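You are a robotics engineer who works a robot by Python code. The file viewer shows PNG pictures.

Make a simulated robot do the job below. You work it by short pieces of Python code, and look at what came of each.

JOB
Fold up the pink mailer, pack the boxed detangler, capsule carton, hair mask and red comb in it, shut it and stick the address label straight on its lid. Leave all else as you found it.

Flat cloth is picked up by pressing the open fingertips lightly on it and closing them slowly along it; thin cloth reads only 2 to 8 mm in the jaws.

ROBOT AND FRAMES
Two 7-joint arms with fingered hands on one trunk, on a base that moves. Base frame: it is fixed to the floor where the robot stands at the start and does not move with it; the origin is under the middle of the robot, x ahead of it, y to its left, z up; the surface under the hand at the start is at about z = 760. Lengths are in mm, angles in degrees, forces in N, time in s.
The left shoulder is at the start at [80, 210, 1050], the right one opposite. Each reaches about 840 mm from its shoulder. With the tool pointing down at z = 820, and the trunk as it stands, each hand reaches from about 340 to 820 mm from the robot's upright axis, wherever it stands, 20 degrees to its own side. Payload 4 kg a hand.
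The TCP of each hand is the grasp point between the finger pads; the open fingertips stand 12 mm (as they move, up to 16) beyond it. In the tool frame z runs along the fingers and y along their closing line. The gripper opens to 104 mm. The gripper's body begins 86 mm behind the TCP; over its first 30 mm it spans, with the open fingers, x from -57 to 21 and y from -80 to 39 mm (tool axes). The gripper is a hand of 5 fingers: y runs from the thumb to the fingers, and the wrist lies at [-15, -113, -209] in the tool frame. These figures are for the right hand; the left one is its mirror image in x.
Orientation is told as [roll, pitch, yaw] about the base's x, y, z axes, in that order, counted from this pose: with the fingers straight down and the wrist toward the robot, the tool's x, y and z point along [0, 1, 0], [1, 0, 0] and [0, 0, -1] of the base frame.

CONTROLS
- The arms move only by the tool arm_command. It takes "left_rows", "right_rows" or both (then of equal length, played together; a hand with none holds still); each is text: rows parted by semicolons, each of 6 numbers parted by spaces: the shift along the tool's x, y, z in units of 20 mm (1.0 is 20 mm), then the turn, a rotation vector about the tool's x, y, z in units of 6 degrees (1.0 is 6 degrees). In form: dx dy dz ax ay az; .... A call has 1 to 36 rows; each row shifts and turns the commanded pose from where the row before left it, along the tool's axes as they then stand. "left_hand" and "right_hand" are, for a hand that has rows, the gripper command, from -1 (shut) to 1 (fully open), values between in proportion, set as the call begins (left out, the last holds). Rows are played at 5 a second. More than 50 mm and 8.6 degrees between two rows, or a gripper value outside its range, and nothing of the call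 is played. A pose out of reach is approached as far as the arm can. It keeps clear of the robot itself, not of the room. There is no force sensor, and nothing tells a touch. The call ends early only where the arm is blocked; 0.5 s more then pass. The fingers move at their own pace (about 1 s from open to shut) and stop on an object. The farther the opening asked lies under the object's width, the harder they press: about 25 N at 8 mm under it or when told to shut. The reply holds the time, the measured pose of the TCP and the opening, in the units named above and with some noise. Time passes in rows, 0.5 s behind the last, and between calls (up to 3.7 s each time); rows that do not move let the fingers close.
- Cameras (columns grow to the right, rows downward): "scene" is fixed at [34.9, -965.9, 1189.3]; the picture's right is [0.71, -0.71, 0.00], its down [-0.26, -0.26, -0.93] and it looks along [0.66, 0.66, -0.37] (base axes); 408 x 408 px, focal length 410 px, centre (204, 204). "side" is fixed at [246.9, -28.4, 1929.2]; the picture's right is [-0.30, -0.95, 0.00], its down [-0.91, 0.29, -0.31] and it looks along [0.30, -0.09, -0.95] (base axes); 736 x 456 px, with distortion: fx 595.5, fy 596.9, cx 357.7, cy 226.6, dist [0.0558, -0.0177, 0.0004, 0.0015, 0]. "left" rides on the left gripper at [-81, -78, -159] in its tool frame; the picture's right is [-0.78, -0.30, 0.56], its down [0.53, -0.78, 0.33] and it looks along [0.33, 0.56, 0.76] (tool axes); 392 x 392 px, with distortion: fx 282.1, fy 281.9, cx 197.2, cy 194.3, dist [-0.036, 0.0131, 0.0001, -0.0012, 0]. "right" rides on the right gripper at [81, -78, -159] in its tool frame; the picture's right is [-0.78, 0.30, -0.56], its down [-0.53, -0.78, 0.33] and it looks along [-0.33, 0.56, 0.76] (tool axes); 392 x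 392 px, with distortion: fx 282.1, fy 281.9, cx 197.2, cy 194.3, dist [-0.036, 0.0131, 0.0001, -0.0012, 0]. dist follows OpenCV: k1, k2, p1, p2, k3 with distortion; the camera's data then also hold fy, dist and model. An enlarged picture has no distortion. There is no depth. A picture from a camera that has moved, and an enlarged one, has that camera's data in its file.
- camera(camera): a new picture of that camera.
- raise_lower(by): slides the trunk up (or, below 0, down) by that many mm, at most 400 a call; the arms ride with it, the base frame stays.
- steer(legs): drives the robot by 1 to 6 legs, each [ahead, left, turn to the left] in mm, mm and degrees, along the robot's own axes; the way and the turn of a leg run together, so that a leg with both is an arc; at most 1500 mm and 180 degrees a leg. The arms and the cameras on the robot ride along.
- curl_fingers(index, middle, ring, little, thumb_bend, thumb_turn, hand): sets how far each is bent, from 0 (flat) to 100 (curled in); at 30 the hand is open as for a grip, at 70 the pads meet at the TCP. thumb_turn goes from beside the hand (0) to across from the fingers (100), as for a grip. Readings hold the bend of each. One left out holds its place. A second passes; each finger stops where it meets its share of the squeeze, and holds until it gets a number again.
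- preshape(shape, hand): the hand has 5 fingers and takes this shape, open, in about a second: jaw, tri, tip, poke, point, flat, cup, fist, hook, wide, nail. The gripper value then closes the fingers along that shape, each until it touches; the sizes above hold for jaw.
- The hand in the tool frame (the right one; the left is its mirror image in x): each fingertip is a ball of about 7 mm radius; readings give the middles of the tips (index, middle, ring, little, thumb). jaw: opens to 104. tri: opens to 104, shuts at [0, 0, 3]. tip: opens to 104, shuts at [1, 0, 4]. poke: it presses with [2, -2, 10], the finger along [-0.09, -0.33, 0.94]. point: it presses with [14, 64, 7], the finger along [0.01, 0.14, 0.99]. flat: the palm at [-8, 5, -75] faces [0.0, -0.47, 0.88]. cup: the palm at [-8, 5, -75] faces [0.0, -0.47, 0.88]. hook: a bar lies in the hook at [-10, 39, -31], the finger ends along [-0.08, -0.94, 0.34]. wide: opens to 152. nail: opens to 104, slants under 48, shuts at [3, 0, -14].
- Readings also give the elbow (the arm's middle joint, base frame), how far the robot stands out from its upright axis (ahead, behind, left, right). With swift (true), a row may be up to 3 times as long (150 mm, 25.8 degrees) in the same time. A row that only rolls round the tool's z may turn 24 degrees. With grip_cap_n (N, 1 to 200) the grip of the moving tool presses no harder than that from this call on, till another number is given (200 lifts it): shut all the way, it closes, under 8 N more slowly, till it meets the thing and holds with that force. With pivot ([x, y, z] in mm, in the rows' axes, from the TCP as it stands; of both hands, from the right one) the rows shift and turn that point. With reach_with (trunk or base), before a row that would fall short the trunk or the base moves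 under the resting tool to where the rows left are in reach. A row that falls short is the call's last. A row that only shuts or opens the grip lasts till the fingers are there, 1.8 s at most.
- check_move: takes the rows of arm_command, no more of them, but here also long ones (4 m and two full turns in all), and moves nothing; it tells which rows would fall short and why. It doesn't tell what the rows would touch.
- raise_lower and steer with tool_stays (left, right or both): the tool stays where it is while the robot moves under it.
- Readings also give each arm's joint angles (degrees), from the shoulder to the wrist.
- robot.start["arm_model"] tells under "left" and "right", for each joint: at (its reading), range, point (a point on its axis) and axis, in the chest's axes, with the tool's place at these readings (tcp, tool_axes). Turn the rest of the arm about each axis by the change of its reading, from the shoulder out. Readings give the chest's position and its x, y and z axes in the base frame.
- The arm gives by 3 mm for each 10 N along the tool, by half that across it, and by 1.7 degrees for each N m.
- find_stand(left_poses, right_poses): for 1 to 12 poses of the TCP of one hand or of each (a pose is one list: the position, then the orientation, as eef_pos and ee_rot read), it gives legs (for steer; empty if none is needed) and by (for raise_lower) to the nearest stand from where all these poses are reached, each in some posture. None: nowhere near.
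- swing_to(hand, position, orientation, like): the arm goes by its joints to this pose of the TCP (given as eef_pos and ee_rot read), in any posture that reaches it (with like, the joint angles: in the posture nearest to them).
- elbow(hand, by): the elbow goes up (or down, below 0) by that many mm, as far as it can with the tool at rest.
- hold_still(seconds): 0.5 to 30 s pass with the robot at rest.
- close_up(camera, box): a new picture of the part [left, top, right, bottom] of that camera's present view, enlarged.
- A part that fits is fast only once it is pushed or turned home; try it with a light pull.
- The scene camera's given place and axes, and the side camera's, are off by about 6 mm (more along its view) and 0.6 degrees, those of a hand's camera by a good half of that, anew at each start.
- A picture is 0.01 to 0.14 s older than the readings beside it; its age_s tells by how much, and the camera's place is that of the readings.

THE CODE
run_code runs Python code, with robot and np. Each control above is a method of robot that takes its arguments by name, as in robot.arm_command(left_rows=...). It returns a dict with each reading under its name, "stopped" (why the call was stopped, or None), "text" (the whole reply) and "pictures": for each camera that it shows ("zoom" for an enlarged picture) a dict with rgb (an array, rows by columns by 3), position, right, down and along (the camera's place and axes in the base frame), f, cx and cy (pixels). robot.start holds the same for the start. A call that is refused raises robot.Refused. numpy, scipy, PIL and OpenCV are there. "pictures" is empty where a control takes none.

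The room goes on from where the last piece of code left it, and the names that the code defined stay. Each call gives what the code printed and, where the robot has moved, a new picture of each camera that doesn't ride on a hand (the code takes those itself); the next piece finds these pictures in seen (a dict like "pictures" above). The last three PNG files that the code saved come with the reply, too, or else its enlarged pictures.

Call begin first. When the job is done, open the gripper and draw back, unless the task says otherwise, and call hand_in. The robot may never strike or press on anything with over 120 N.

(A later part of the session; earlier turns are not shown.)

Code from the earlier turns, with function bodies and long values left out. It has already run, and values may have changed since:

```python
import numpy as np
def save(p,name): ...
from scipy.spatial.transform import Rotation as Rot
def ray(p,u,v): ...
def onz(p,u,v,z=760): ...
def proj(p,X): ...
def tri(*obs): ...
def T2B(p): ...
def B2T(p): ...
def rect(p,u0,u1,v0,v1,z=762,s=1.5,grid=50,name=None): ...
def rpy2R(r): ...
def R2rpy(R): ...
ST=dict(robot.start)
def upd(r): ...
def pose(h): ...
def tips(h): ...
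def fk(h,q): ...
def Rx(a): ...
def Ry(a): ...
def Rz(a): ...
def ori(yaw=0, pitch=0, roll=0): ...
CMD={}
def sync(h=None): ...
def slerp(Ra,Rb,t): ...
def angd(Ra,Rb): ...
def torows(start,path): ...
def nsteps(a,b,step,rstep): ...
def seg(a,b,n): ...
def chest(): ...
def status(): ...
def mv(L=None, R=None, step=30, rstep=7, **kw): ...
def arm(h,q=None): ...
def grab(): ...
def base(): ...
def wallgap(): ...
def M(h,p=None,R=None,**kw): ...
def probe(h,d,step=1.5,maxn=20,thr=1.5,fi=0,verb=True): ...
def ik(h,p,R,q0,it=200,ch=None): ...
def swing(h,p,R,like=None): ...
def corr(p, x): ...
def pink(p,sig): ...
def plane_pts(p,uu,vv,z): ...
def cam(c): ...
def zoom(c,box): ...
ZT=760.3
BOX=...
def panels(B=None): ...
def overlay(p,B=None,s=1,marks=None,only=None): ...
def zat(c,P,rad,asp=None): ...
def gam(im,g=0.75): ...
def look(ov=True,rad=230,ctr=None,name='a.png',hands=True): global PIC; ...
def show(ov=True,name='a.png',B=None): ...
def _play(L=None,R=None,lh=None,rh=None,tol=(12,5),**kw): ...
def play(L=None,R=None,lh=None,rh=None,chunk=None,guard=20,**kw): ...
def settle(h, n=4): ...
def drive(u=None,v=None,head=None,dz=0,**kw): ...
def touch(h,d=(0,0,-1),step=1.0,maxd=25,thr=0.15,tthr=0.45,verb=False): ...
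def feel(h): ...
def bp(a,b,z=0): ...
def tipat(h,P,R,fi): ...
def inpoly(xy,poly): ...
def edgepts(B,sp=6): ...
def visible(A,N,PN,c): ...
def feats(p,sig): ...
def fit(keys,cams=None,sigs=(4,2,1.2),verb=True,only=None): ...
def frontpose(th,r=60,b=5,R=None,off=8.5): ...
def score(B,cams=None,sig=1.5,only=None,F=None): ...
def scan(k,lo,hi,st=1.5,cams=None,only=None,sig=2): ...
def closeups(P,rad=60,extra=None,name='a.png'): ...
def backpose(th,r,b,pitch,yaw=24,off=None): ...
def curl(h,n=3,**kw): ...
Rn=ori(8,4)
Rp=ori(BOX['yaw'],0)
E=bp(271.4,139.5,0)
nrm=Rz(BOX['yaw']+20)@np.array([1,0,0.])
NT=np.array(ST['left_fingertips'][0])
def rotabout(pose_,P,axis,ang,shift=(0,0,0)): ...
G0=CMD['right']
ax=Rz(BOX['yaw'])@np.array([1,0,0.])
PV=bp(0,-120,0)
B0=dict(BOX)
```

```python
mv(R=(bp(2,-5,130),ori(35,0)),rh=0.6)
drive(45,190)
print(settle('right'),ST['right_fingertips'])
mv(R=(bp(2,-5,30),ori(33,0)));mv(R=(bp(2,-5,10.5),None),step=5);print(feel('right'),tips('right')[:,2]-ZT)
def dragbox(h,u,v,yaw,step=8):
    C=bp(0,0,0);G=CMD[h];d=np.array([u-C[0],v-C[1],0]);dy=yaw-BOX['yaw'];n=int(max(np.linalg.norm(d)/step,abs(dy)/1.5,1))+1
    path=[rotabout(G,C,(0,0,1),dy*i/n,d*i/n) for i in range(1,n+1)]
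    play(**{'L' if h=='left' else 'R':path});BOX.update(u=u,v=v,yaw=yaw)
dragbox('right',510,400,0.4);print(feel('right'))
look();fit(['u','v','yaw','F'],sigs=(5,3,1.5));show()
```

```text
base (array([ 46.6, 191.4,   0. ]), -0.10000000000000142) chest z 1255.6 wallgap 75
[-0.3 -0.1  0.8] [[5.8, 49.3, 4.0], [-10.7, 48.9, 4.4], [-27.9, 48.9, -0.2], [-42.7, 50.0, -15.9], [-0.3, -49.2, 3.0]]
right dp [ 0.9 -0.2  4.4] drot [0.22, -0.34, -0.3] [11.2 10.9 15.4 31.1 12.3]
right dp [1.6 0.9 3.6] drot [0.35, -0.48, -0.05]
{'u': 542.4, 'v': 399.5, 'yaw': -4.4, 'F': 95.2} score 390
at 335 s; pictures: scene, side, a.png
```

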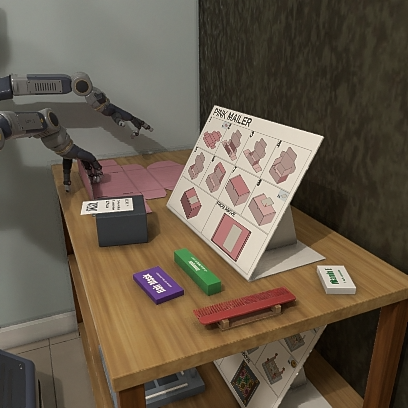

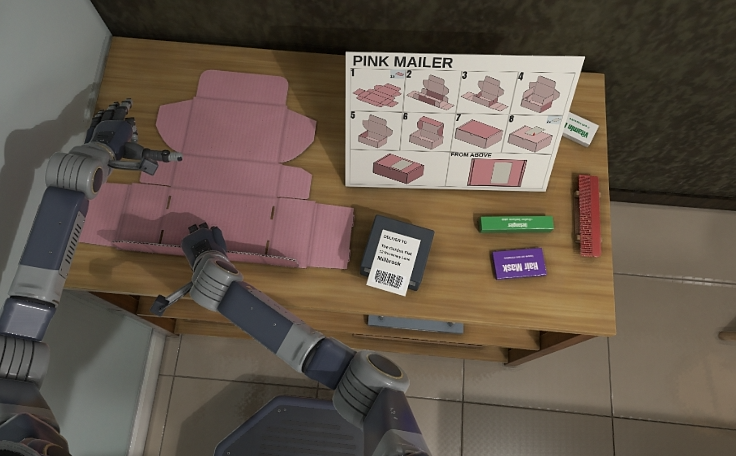

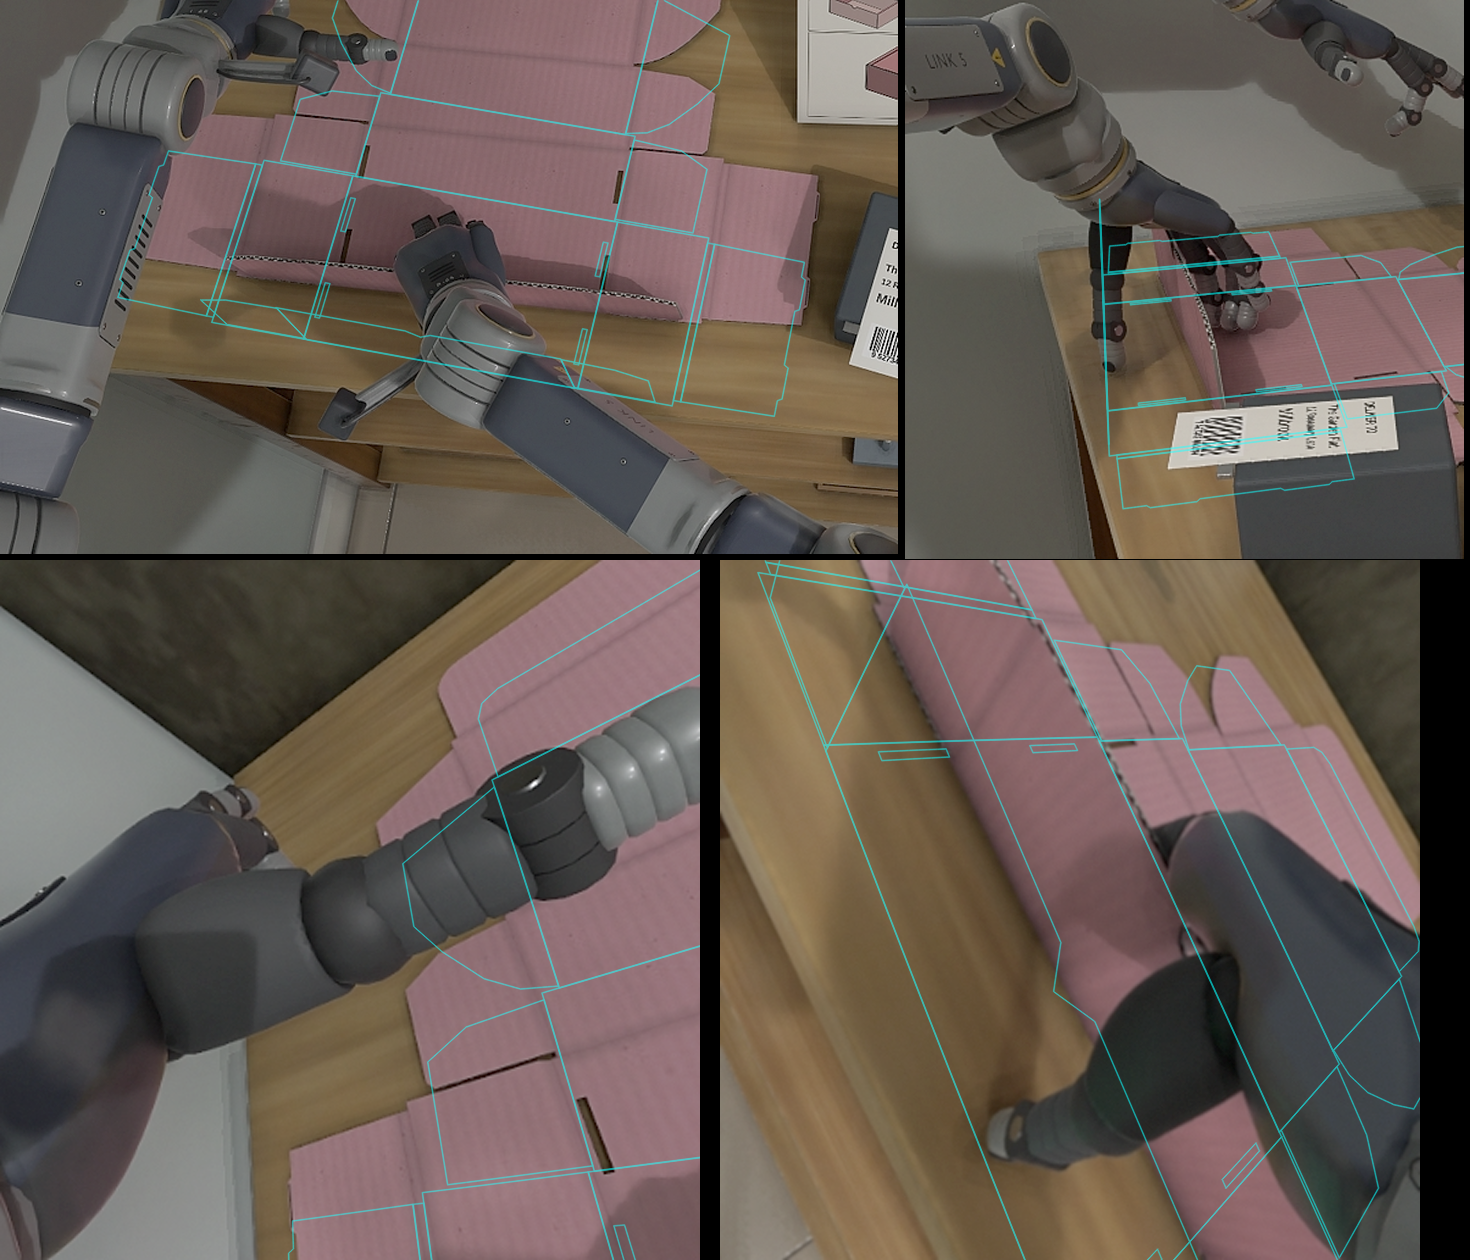

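```python
mv(R=(CMD['right'][0]+[0,0,110],None))
BOX.update(u=600,v=390,yaw=-1,F=90)
look();fit(['u','v','yaw'],sigs=(8,5,3));scan('F',75,105);fit(['u','v','yaw','F'],sigs=(2,1.2));show()
```

```text
{'u': 601.6, 'v': 388.9, 'yaw': -0.2} score 1524
F [(75.0, 247), (88.5, 229), (100.5, 179)]
{'u': 599.9, 'v': 390.9, 'yaw': -0.1, 'F': 74.8} score 1342
at 336 s; pictures: scene, side, a.png
```

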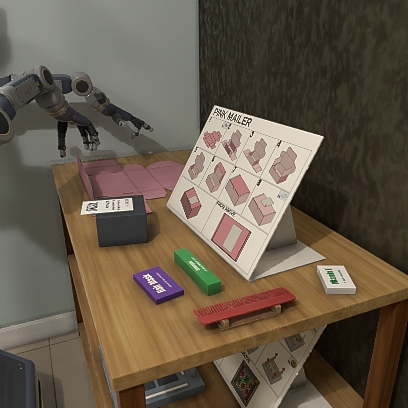

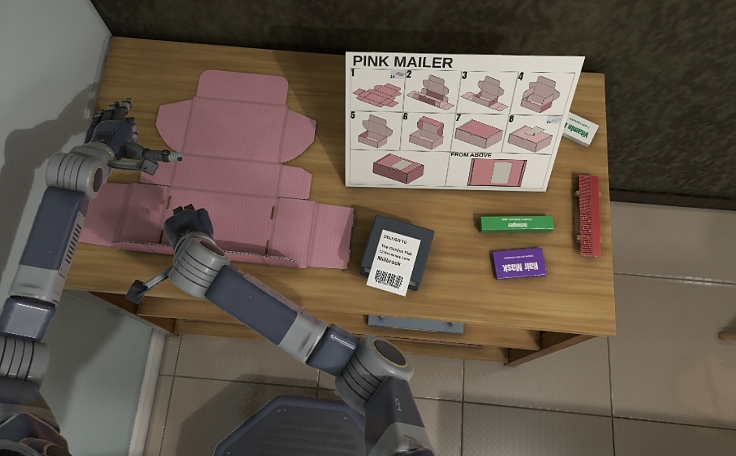

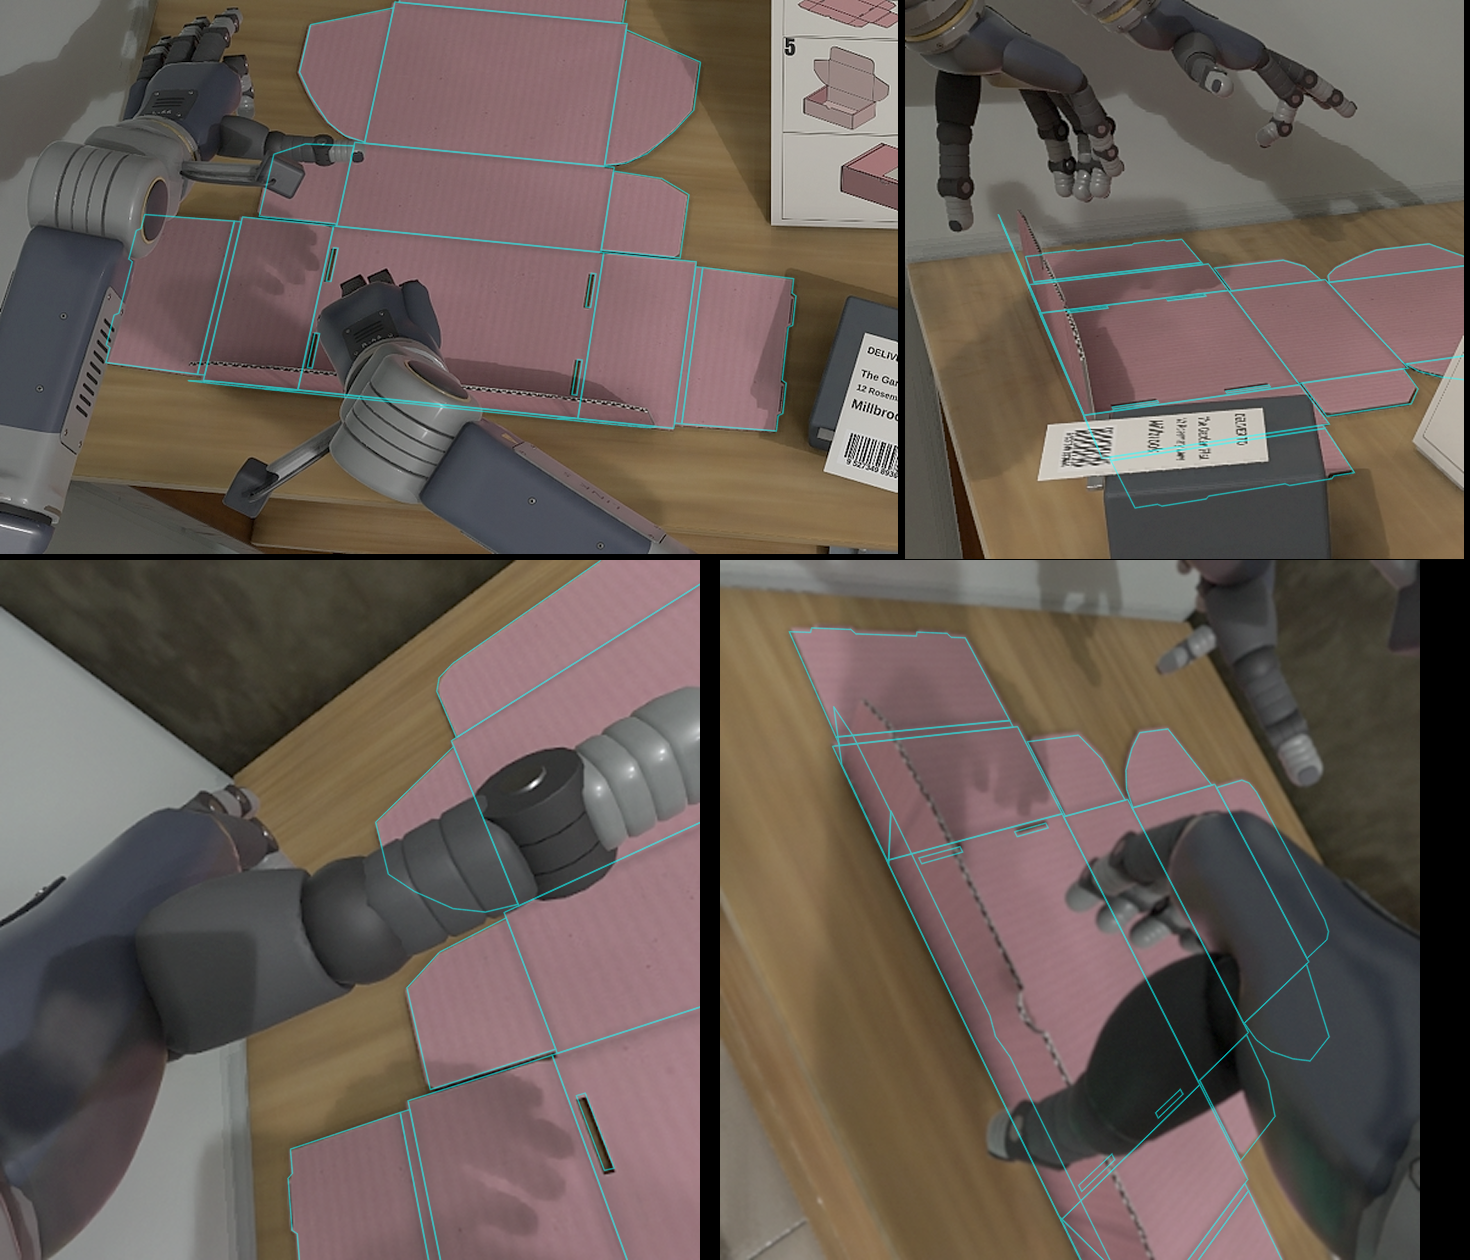

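```python
BOX['F']=88.5;fit(['u','v','yaw','F'],sigs=(1.5,))
mv(R=(bp(2,-5,125),ori(35,0)))
mv(R=(bp(2,-5,30),None));mv(R=(bp(2,-5,10.5),None),step=5);print(feel('right'),tips('right')[:,2]-ZT)
dragbox('right',520,398,0.4);print(feel('right'))
look();fit(['u','v','yaw'],sigs=(4,2))
if abs(BOX['u']-520)<6:
    dragbox('right',451,398,0.4);print(feel('right'))
    look();fit(['u','v','yaw'],sigs=(4,2))
show()
```

```text
{'u': 600.0, 'v': 389.8, 'yaw': -0.1, 'F': 88.9} score 1379
right dp [1.2 1.7 3.6] drot [0.37, -0.35, -0.2] [10.5 10.3 14.7 30.4 11.5]
right dp [3.1 1.7 4.1] drot [0.15, -0.38, -0.35]
{'u': 554.2, 'v': 393.3, 'yaw': -5.1} score 1315
at 342 s; pictures: scene, side, a.png
```

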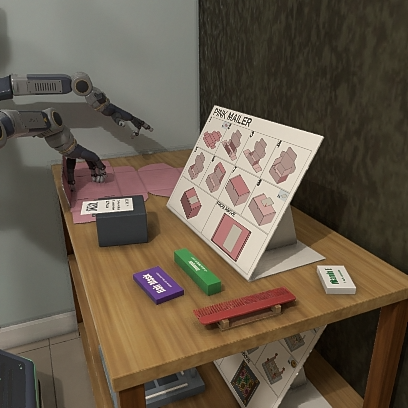

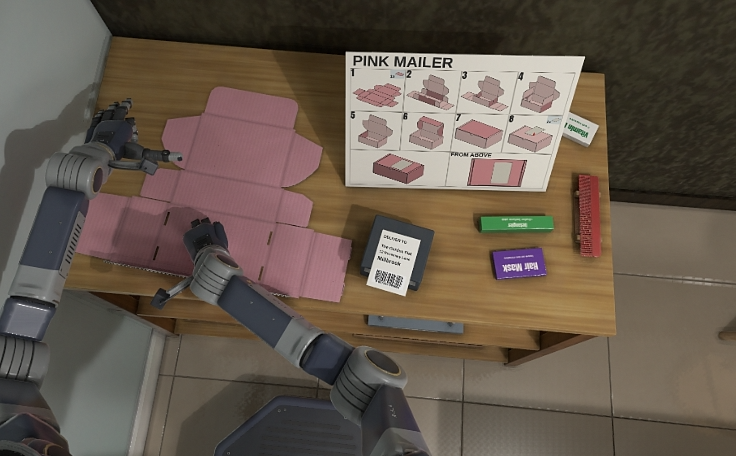

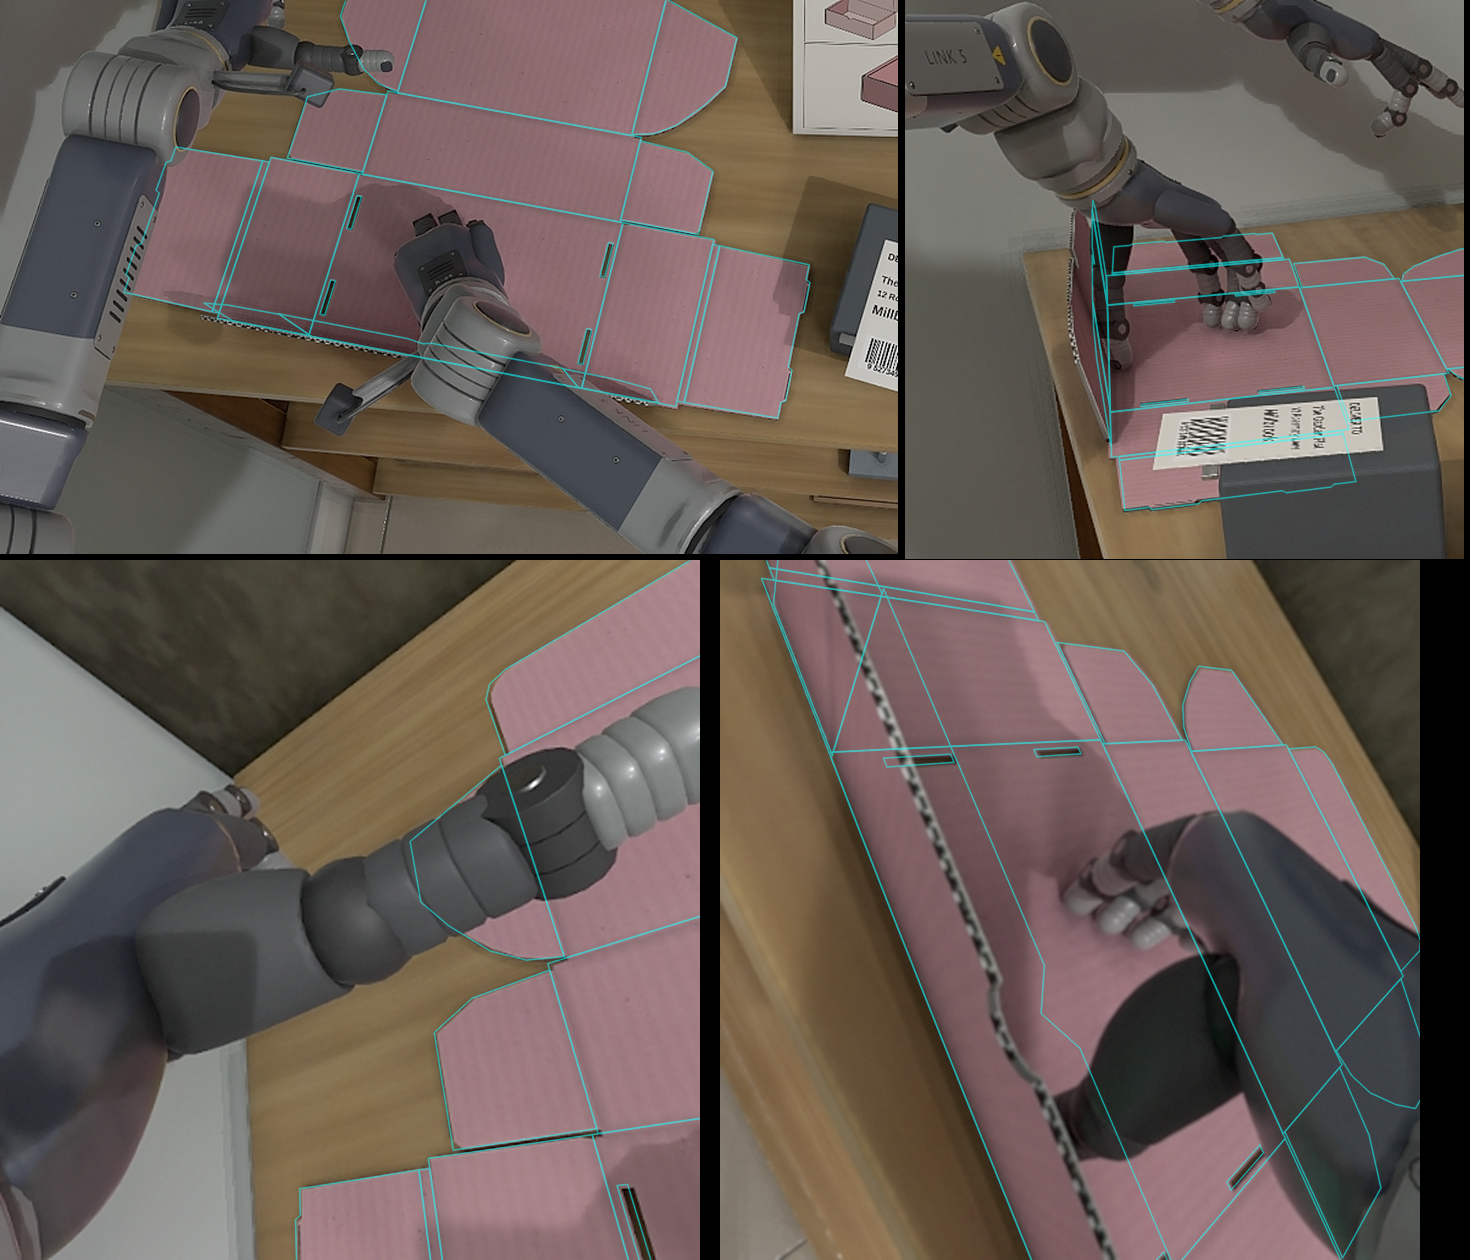

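```python
mv(R=(CMD['right'][0]+[0,0,12],None),step=6);mv(R=(CMD['right'][0]+[40,0,0],None),step=10)
M('right',rh=1.0);M('right')
look();fit(['u','v','yaw'],sigs=(4,2));scan('F',78,100,cams=['scene','right','side']);print(ST['right_fingertips'])
mv(R=(bp(2,-5,25),ori(40+BOX['yaw'],0)));mv(R=(bp(2,-5,10.5),None),step=5);print(feel('right'),tips('right')[:,2]-ZT)
dragbox('right',520,398,0.4,step=5);print(feel('right'))
look();fit(['u','v','yaw'],sigs=(4,2));show()
```

```text
{'u': 550.7, 'v': 392.8, 'yaw': -5.5} score 1284
F [(79.5, 171), (93.0, 132)]
[[5.9, 58.0, 3.4], [-10.7, 59.3, 4.0], [-27.8, 58.5, 2.1], [-43.1, 54.4, -16.6], [0.4, -59.3, 2.7]]
right dp [0.8 0.8 2.3] drot [-0.02, -0.5, 0.08] [ 9.8 10.4 11.3 30.   9.7]
right dp [2.  1.2 3.3] drot [0.44, -0.67, -0.0]
{'u': 547.9, 'v': 393.0, 'yaw': -5.9} score 1371
at 349 s; pictures: scene, side, a.png
```

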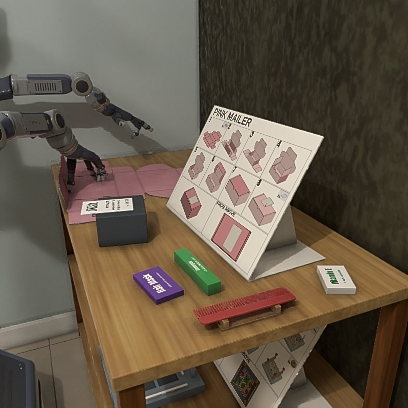

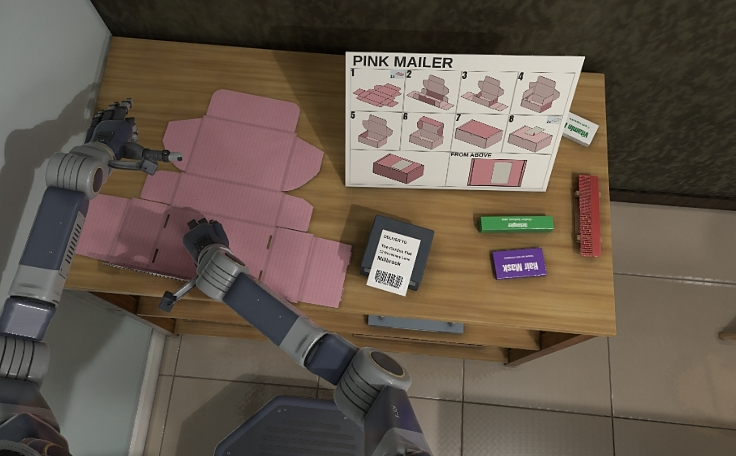

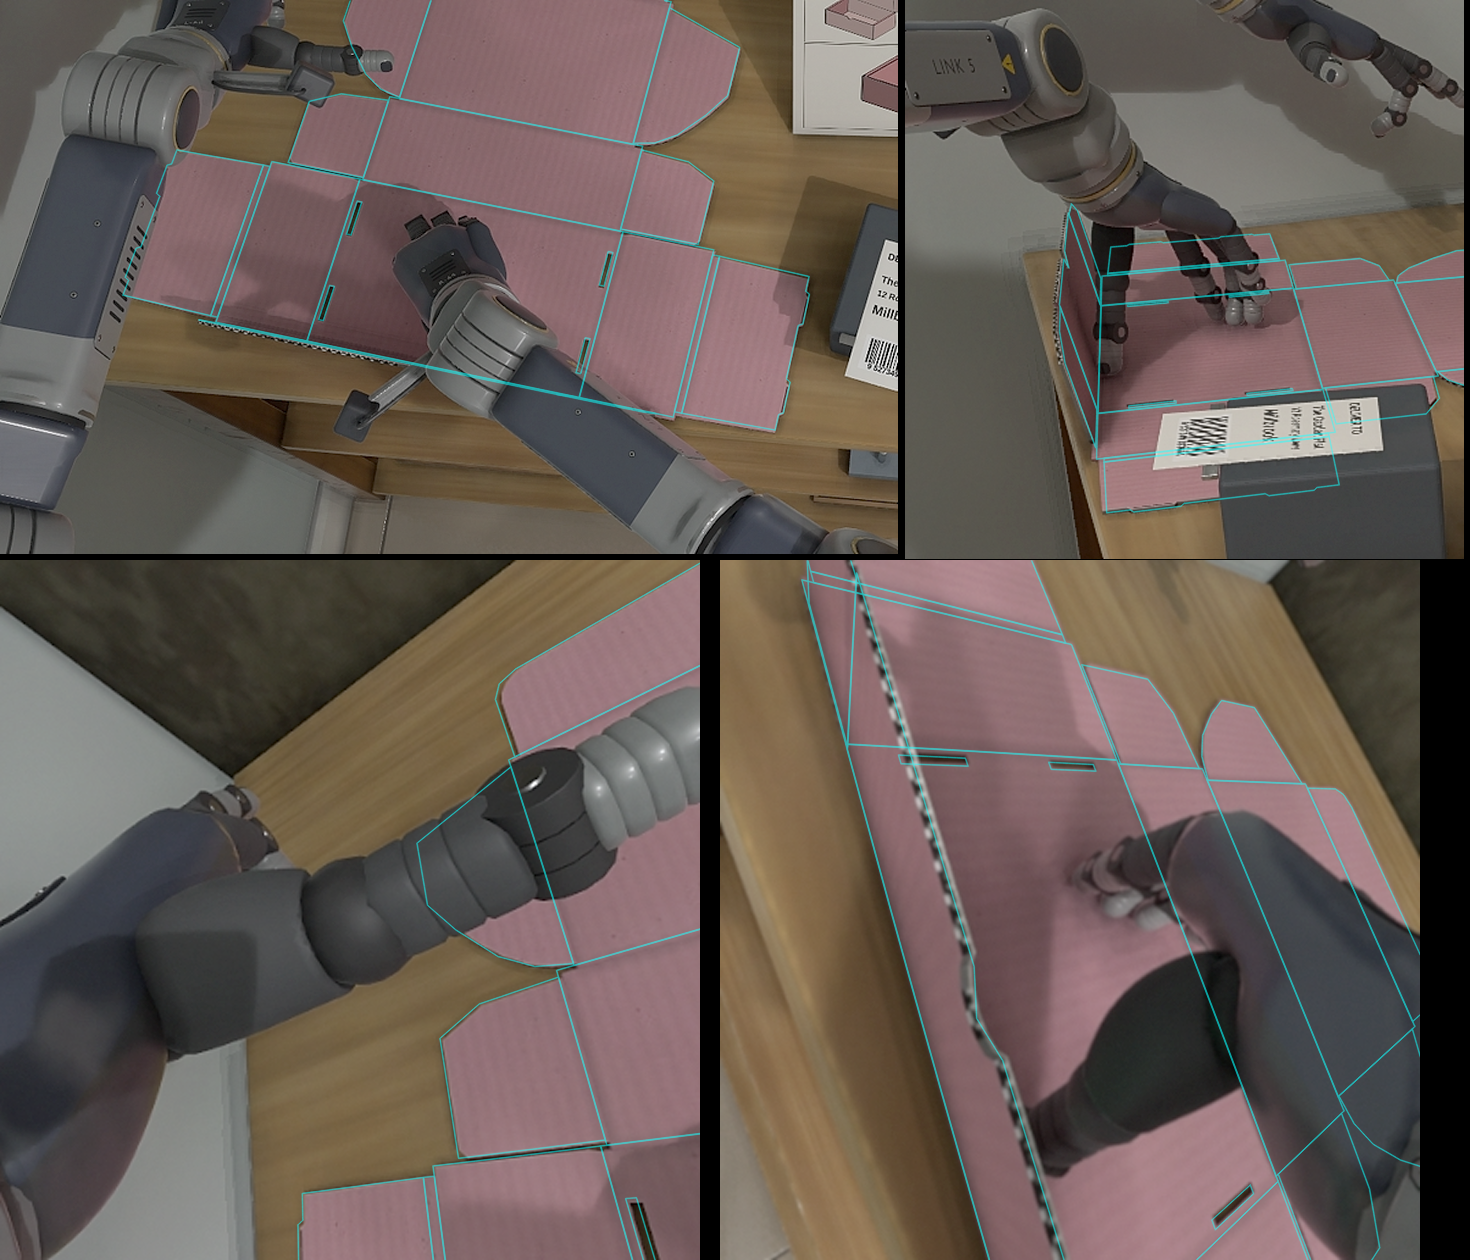

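```python
mv(R=(CMD['right'][0]+[0,0,12],None),step=6);mv(R=(CMD['right'][0]+[32,0,10],None),step=10)
curl('right',n=3,index=18,middle=20,ring=17,little=5,thumb_bend=30,thumb_turn=100)
Rh=ori(20,-5);print((Rh@np.array(ST['right_fingertips']).T).T)
mv(R=(CMD['right'][0]+[0,0,90],None));curl('right',n=4,thumb_bend=100,thumb_turn=40)
Rh=ori(15,0);print((Rh@np.array(ST['right_fingertips']).T).T)
```

```text
right [20.0, 20.0, 17.0, 2.0, 34.0, 98.0] [[7.8, 71.9, -3.7], [-11.5, 75.9, -0.1], [-29.5, 78.0, -7.0], [-51.5, 74.5, -35.2], [-0.3, -59.4, 0.3]]
[[ 64.9  31.9  -2.6]
 [ 75.   15.1  -6.5]
 [ 83.7  -0.9   0.2]
 [ 90.2 -22.   28.6]
 [-55.5 -20.5   4.9]]
right [19.0, 20.0, 17.0, 4.0, 100.0, 30.0] [[7.9, 73.2, -3.8], [-11.5, 75.9, -0.1], [-29.5, 78.0, -7.0], [-51.7, 73.1, -32.4], [30.7, 38.2, -41.9]]
[[ 68.7  26.6   3.8]
 [ 76.3   8.5   0.1]
 [ 83.   -8.3   7. ]
 [ 84.  -31.   32.4]
 [ 29.   39.5  41.9]]
at 360 s; pictures: scene, side
```

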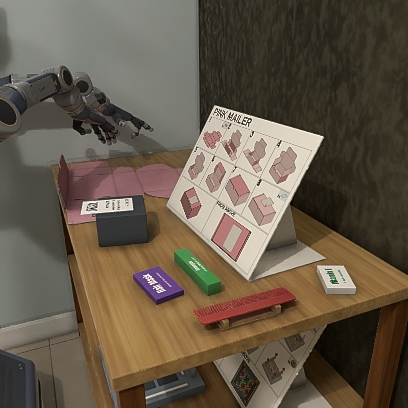

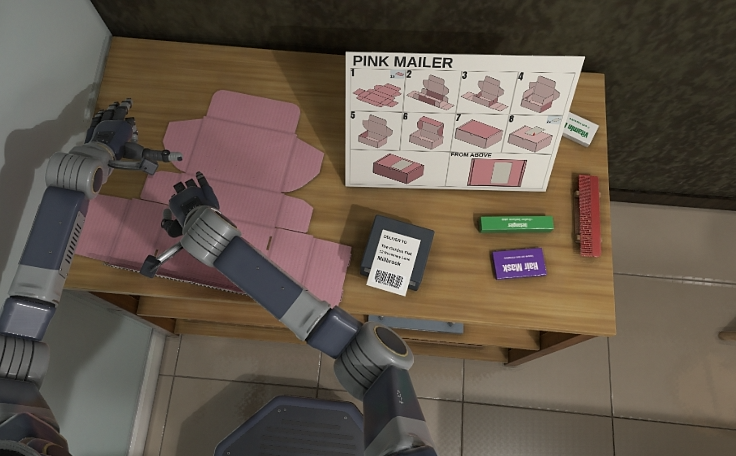

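```python
look();fit(['u','v','yaw'],sigs=(3,1.5))
Rh=ori(15,-6);TM=np.array(ST['right_fingertips'][1])
mv(R=tipat('right',bp(62,0,60),Rh,TM));mv(R=tipat('right',bp(62,0,16),Rh,TM));print(settle('right'))
mv(R=tipat('right',bp(62,0,3),Rh,TM),step=4);print(feel('right'),tips('right')[:,2]-ZT,ST['right_fingertips'])
dragbox('right',BOX['u']-25,BOX['v']+3,BOX['yaw']+3,step=4);print(feel('right'),ST['right_fingertips'],BOX['u'],BOX['v'],BOX['yaw'])
look();BOX['u']+=10;fit(['u','v','yaw'],sigs=(8,4,2));show()
```

```text
{'u': 546.3, 'v': 392.5, 'yaw': -6.1} score 1188
[ 0.6 -0.  -0.4]
right dp [1.5 1.8 6.1] drot [0.48, -1.42, -0.11] [16.2 10.1 17.7 43.4 57. ] [[7.8, 74.0, -5.1], [-9.8, 76.8, 0.8], [-29.5, 78.0, -7.0], [-51.7, 73.1, -32.4], [30.9, 35.9, -43.0]]
right dp [0.9 2.8 3.6] drot [0.53, -1.3, -0.01] [[7.8, 74.0, -5.1], [-12.8, 76.3, -0.5], [-29.5, 78.0, -7.0], [-51.7, 73.1, -32.4], [32.7, 37.1, -40.8]] 521.3266528449175 395.5356501622438 -3.106630942579443
{'u': 545.8, 'v': 392.8, 'yaw': -6.2} score 1425
at 367 s; pictures: scene, side, a.png
```

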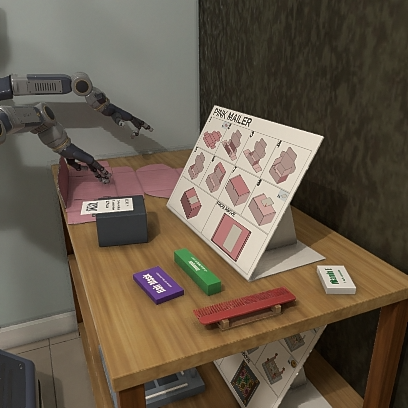

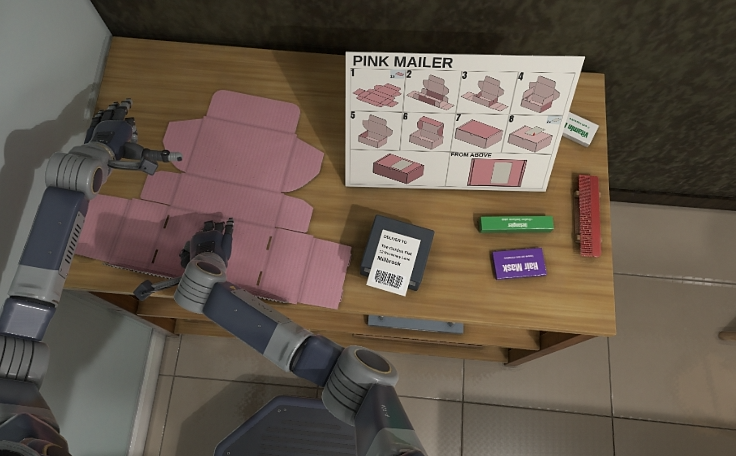

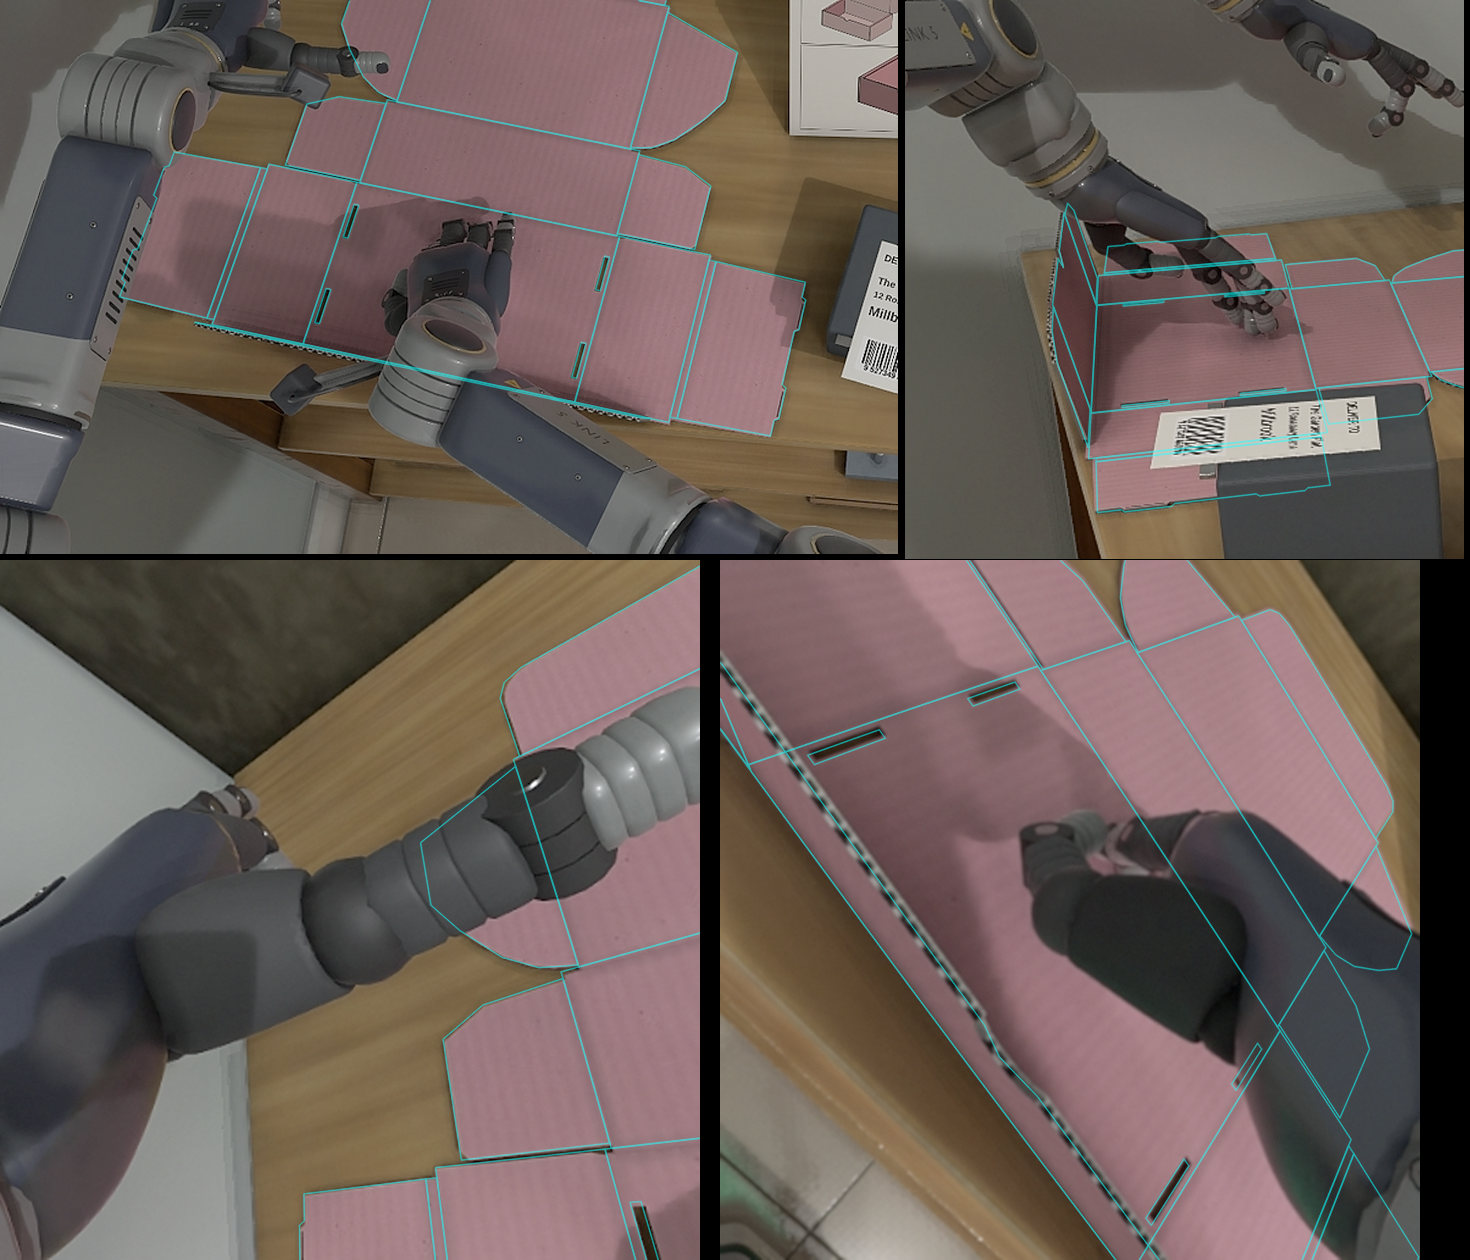

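```python
mv(R=(CMD['right'][0]+[0,0,100],None))
upd(robot.preshape(shape='jaw',hand='right'));M('right',rh=1.0);M('right')
curl('right',n=3,index=70,middle=70,ring=70,little=70)
look();fit(['u','v','yaw'],sigs=(3,1.5));scan('F',76,95,cams=['scene','right'])
TM=np.array(ST['right_fingertips'][1]);Rh=ori(0,0)
mv(R=tipat('right',bp(-52,50,120),Rh,TM));status()
mv(R=tipat('right',bp(-52,50,18),Rh,TM),step=12);print(feel('right'),tips('right')[:,2]-ZT)
mv(R=(CMD['right'][0]+[-55,0,0],None),step=5);print(feel('right'))
BOX['u']-=40;BOX['yaw']+=3
look();fit(['u','v','yaw'],sigs=(8,4,2));show()
```

```text
right [70.0, 70.0, 70.0, 70.0, 34.0, 98.0] [[6.0, 7.1, 3.3], [-11.8, 6.9, 3.8], [-28.1, 7.4, -0.8], [-43.0, 8.9, -12.2], [0.5, -58.7, 2.5]]
{'u': 546.3, 'v': 390.4, 'yaw': -6.2} score 1242
F [(80.5, 141)]
left p [695.  549.8 856.3] err [ 2.5 -0.9  0.6] 0.2 elb [ 267.6  572.2 1049.7] q [ 47  49 -62  60  32 -49  14] gap 128.4
right p [494.2 456.8 885.5] err [ 1.1 -0.8  1.4] 0.4 elb [ 295.3  150.7 1076.1] q [-48  56 -38  41  -5 -80  76] gap 51.7
right dp [-0.1 -0.1  1.1] drot [0.3, -0.0, -0.2] [19.6 19.  23.6 34.9 20.4]
right dp [-0.4 -0.   1.2] drot [0.3, -0.0, -0.2]
{'u': 509.6, 'v': 393.8, 'yaw': -1.9} score 1280
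at 379 s; pictures: scene, side, a.png
```

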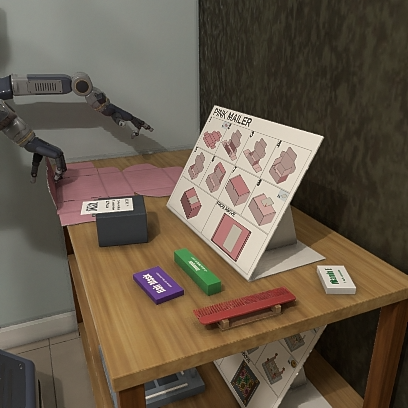

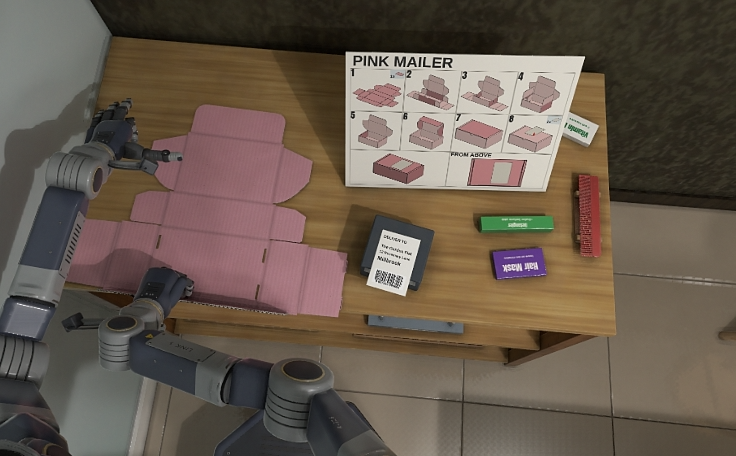

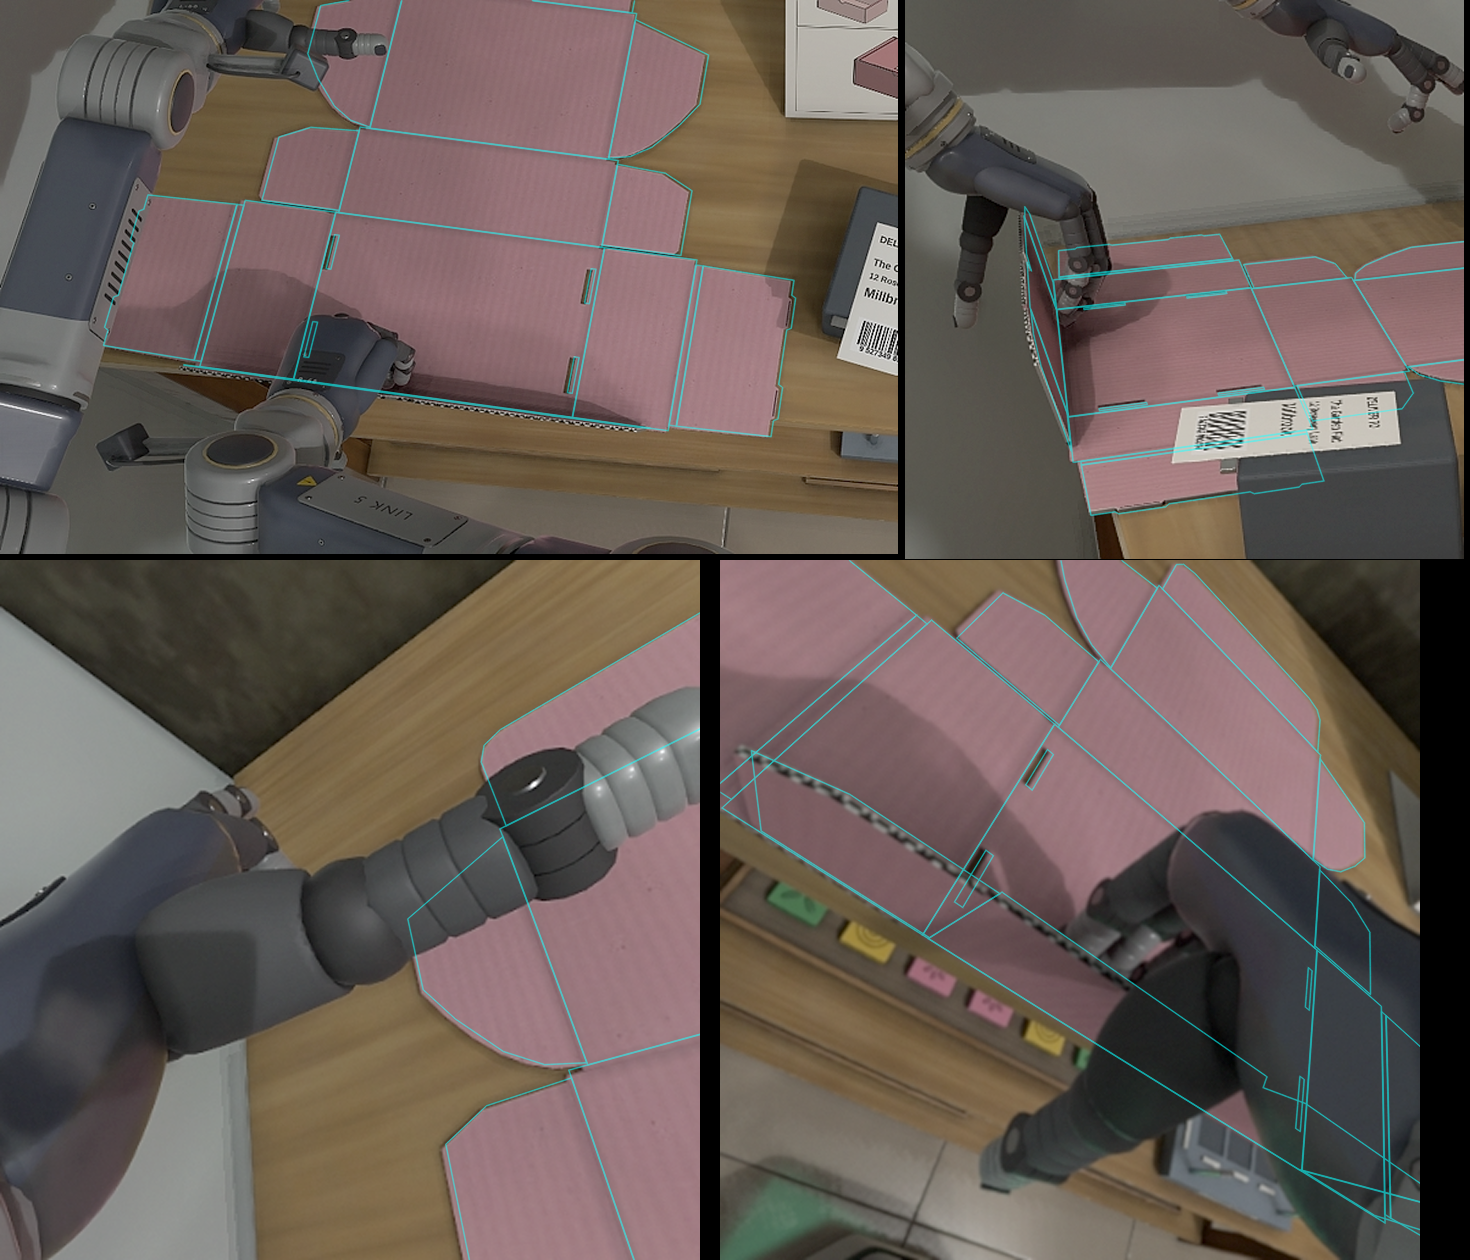

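```python
mv(R=(CMD['right'][0]+[8,0,0],None),step=5);mv(R=(CMD['right'][0]+[0,-38,0],None),step=10)
mv(R=(CMD['right'][0]+[-54,0,0],None),step=5);print(feel('right'));status()
BOX['u']-=46;BOX['yaw']+=1.5
look();fit(['u','v','yaw'],sigs=(6,3,1.5));scan('F',70,95,cams=['scene','right']);show()
```

```text
right dp [ 2.2 -0.3  1.3] drot [0.3, -0.0, -0.1]
left p [694.3 550.4 856.9] err [ 1.9 -0.3  1.2] 0.1 elb [ 267.6  572.2 1049.7] q [ 47  49 -62  60  32 -49  14] gap 128.4
right p [394.2 419.3 783.4] err [ 2.2 -0.3  1.3] 0.3 elb [ 248.1  104.8 1010.1] q [-50  38 -44  53 -12 -80  89] gap 51.8
{'u': 466.2, 'v': 396.5, 'yaw': 1.2} score 1112
F [(80.5, 92), (89.5, 85), (70.0, 72)]
at 384 s; pictures: scene, side, a.png
```

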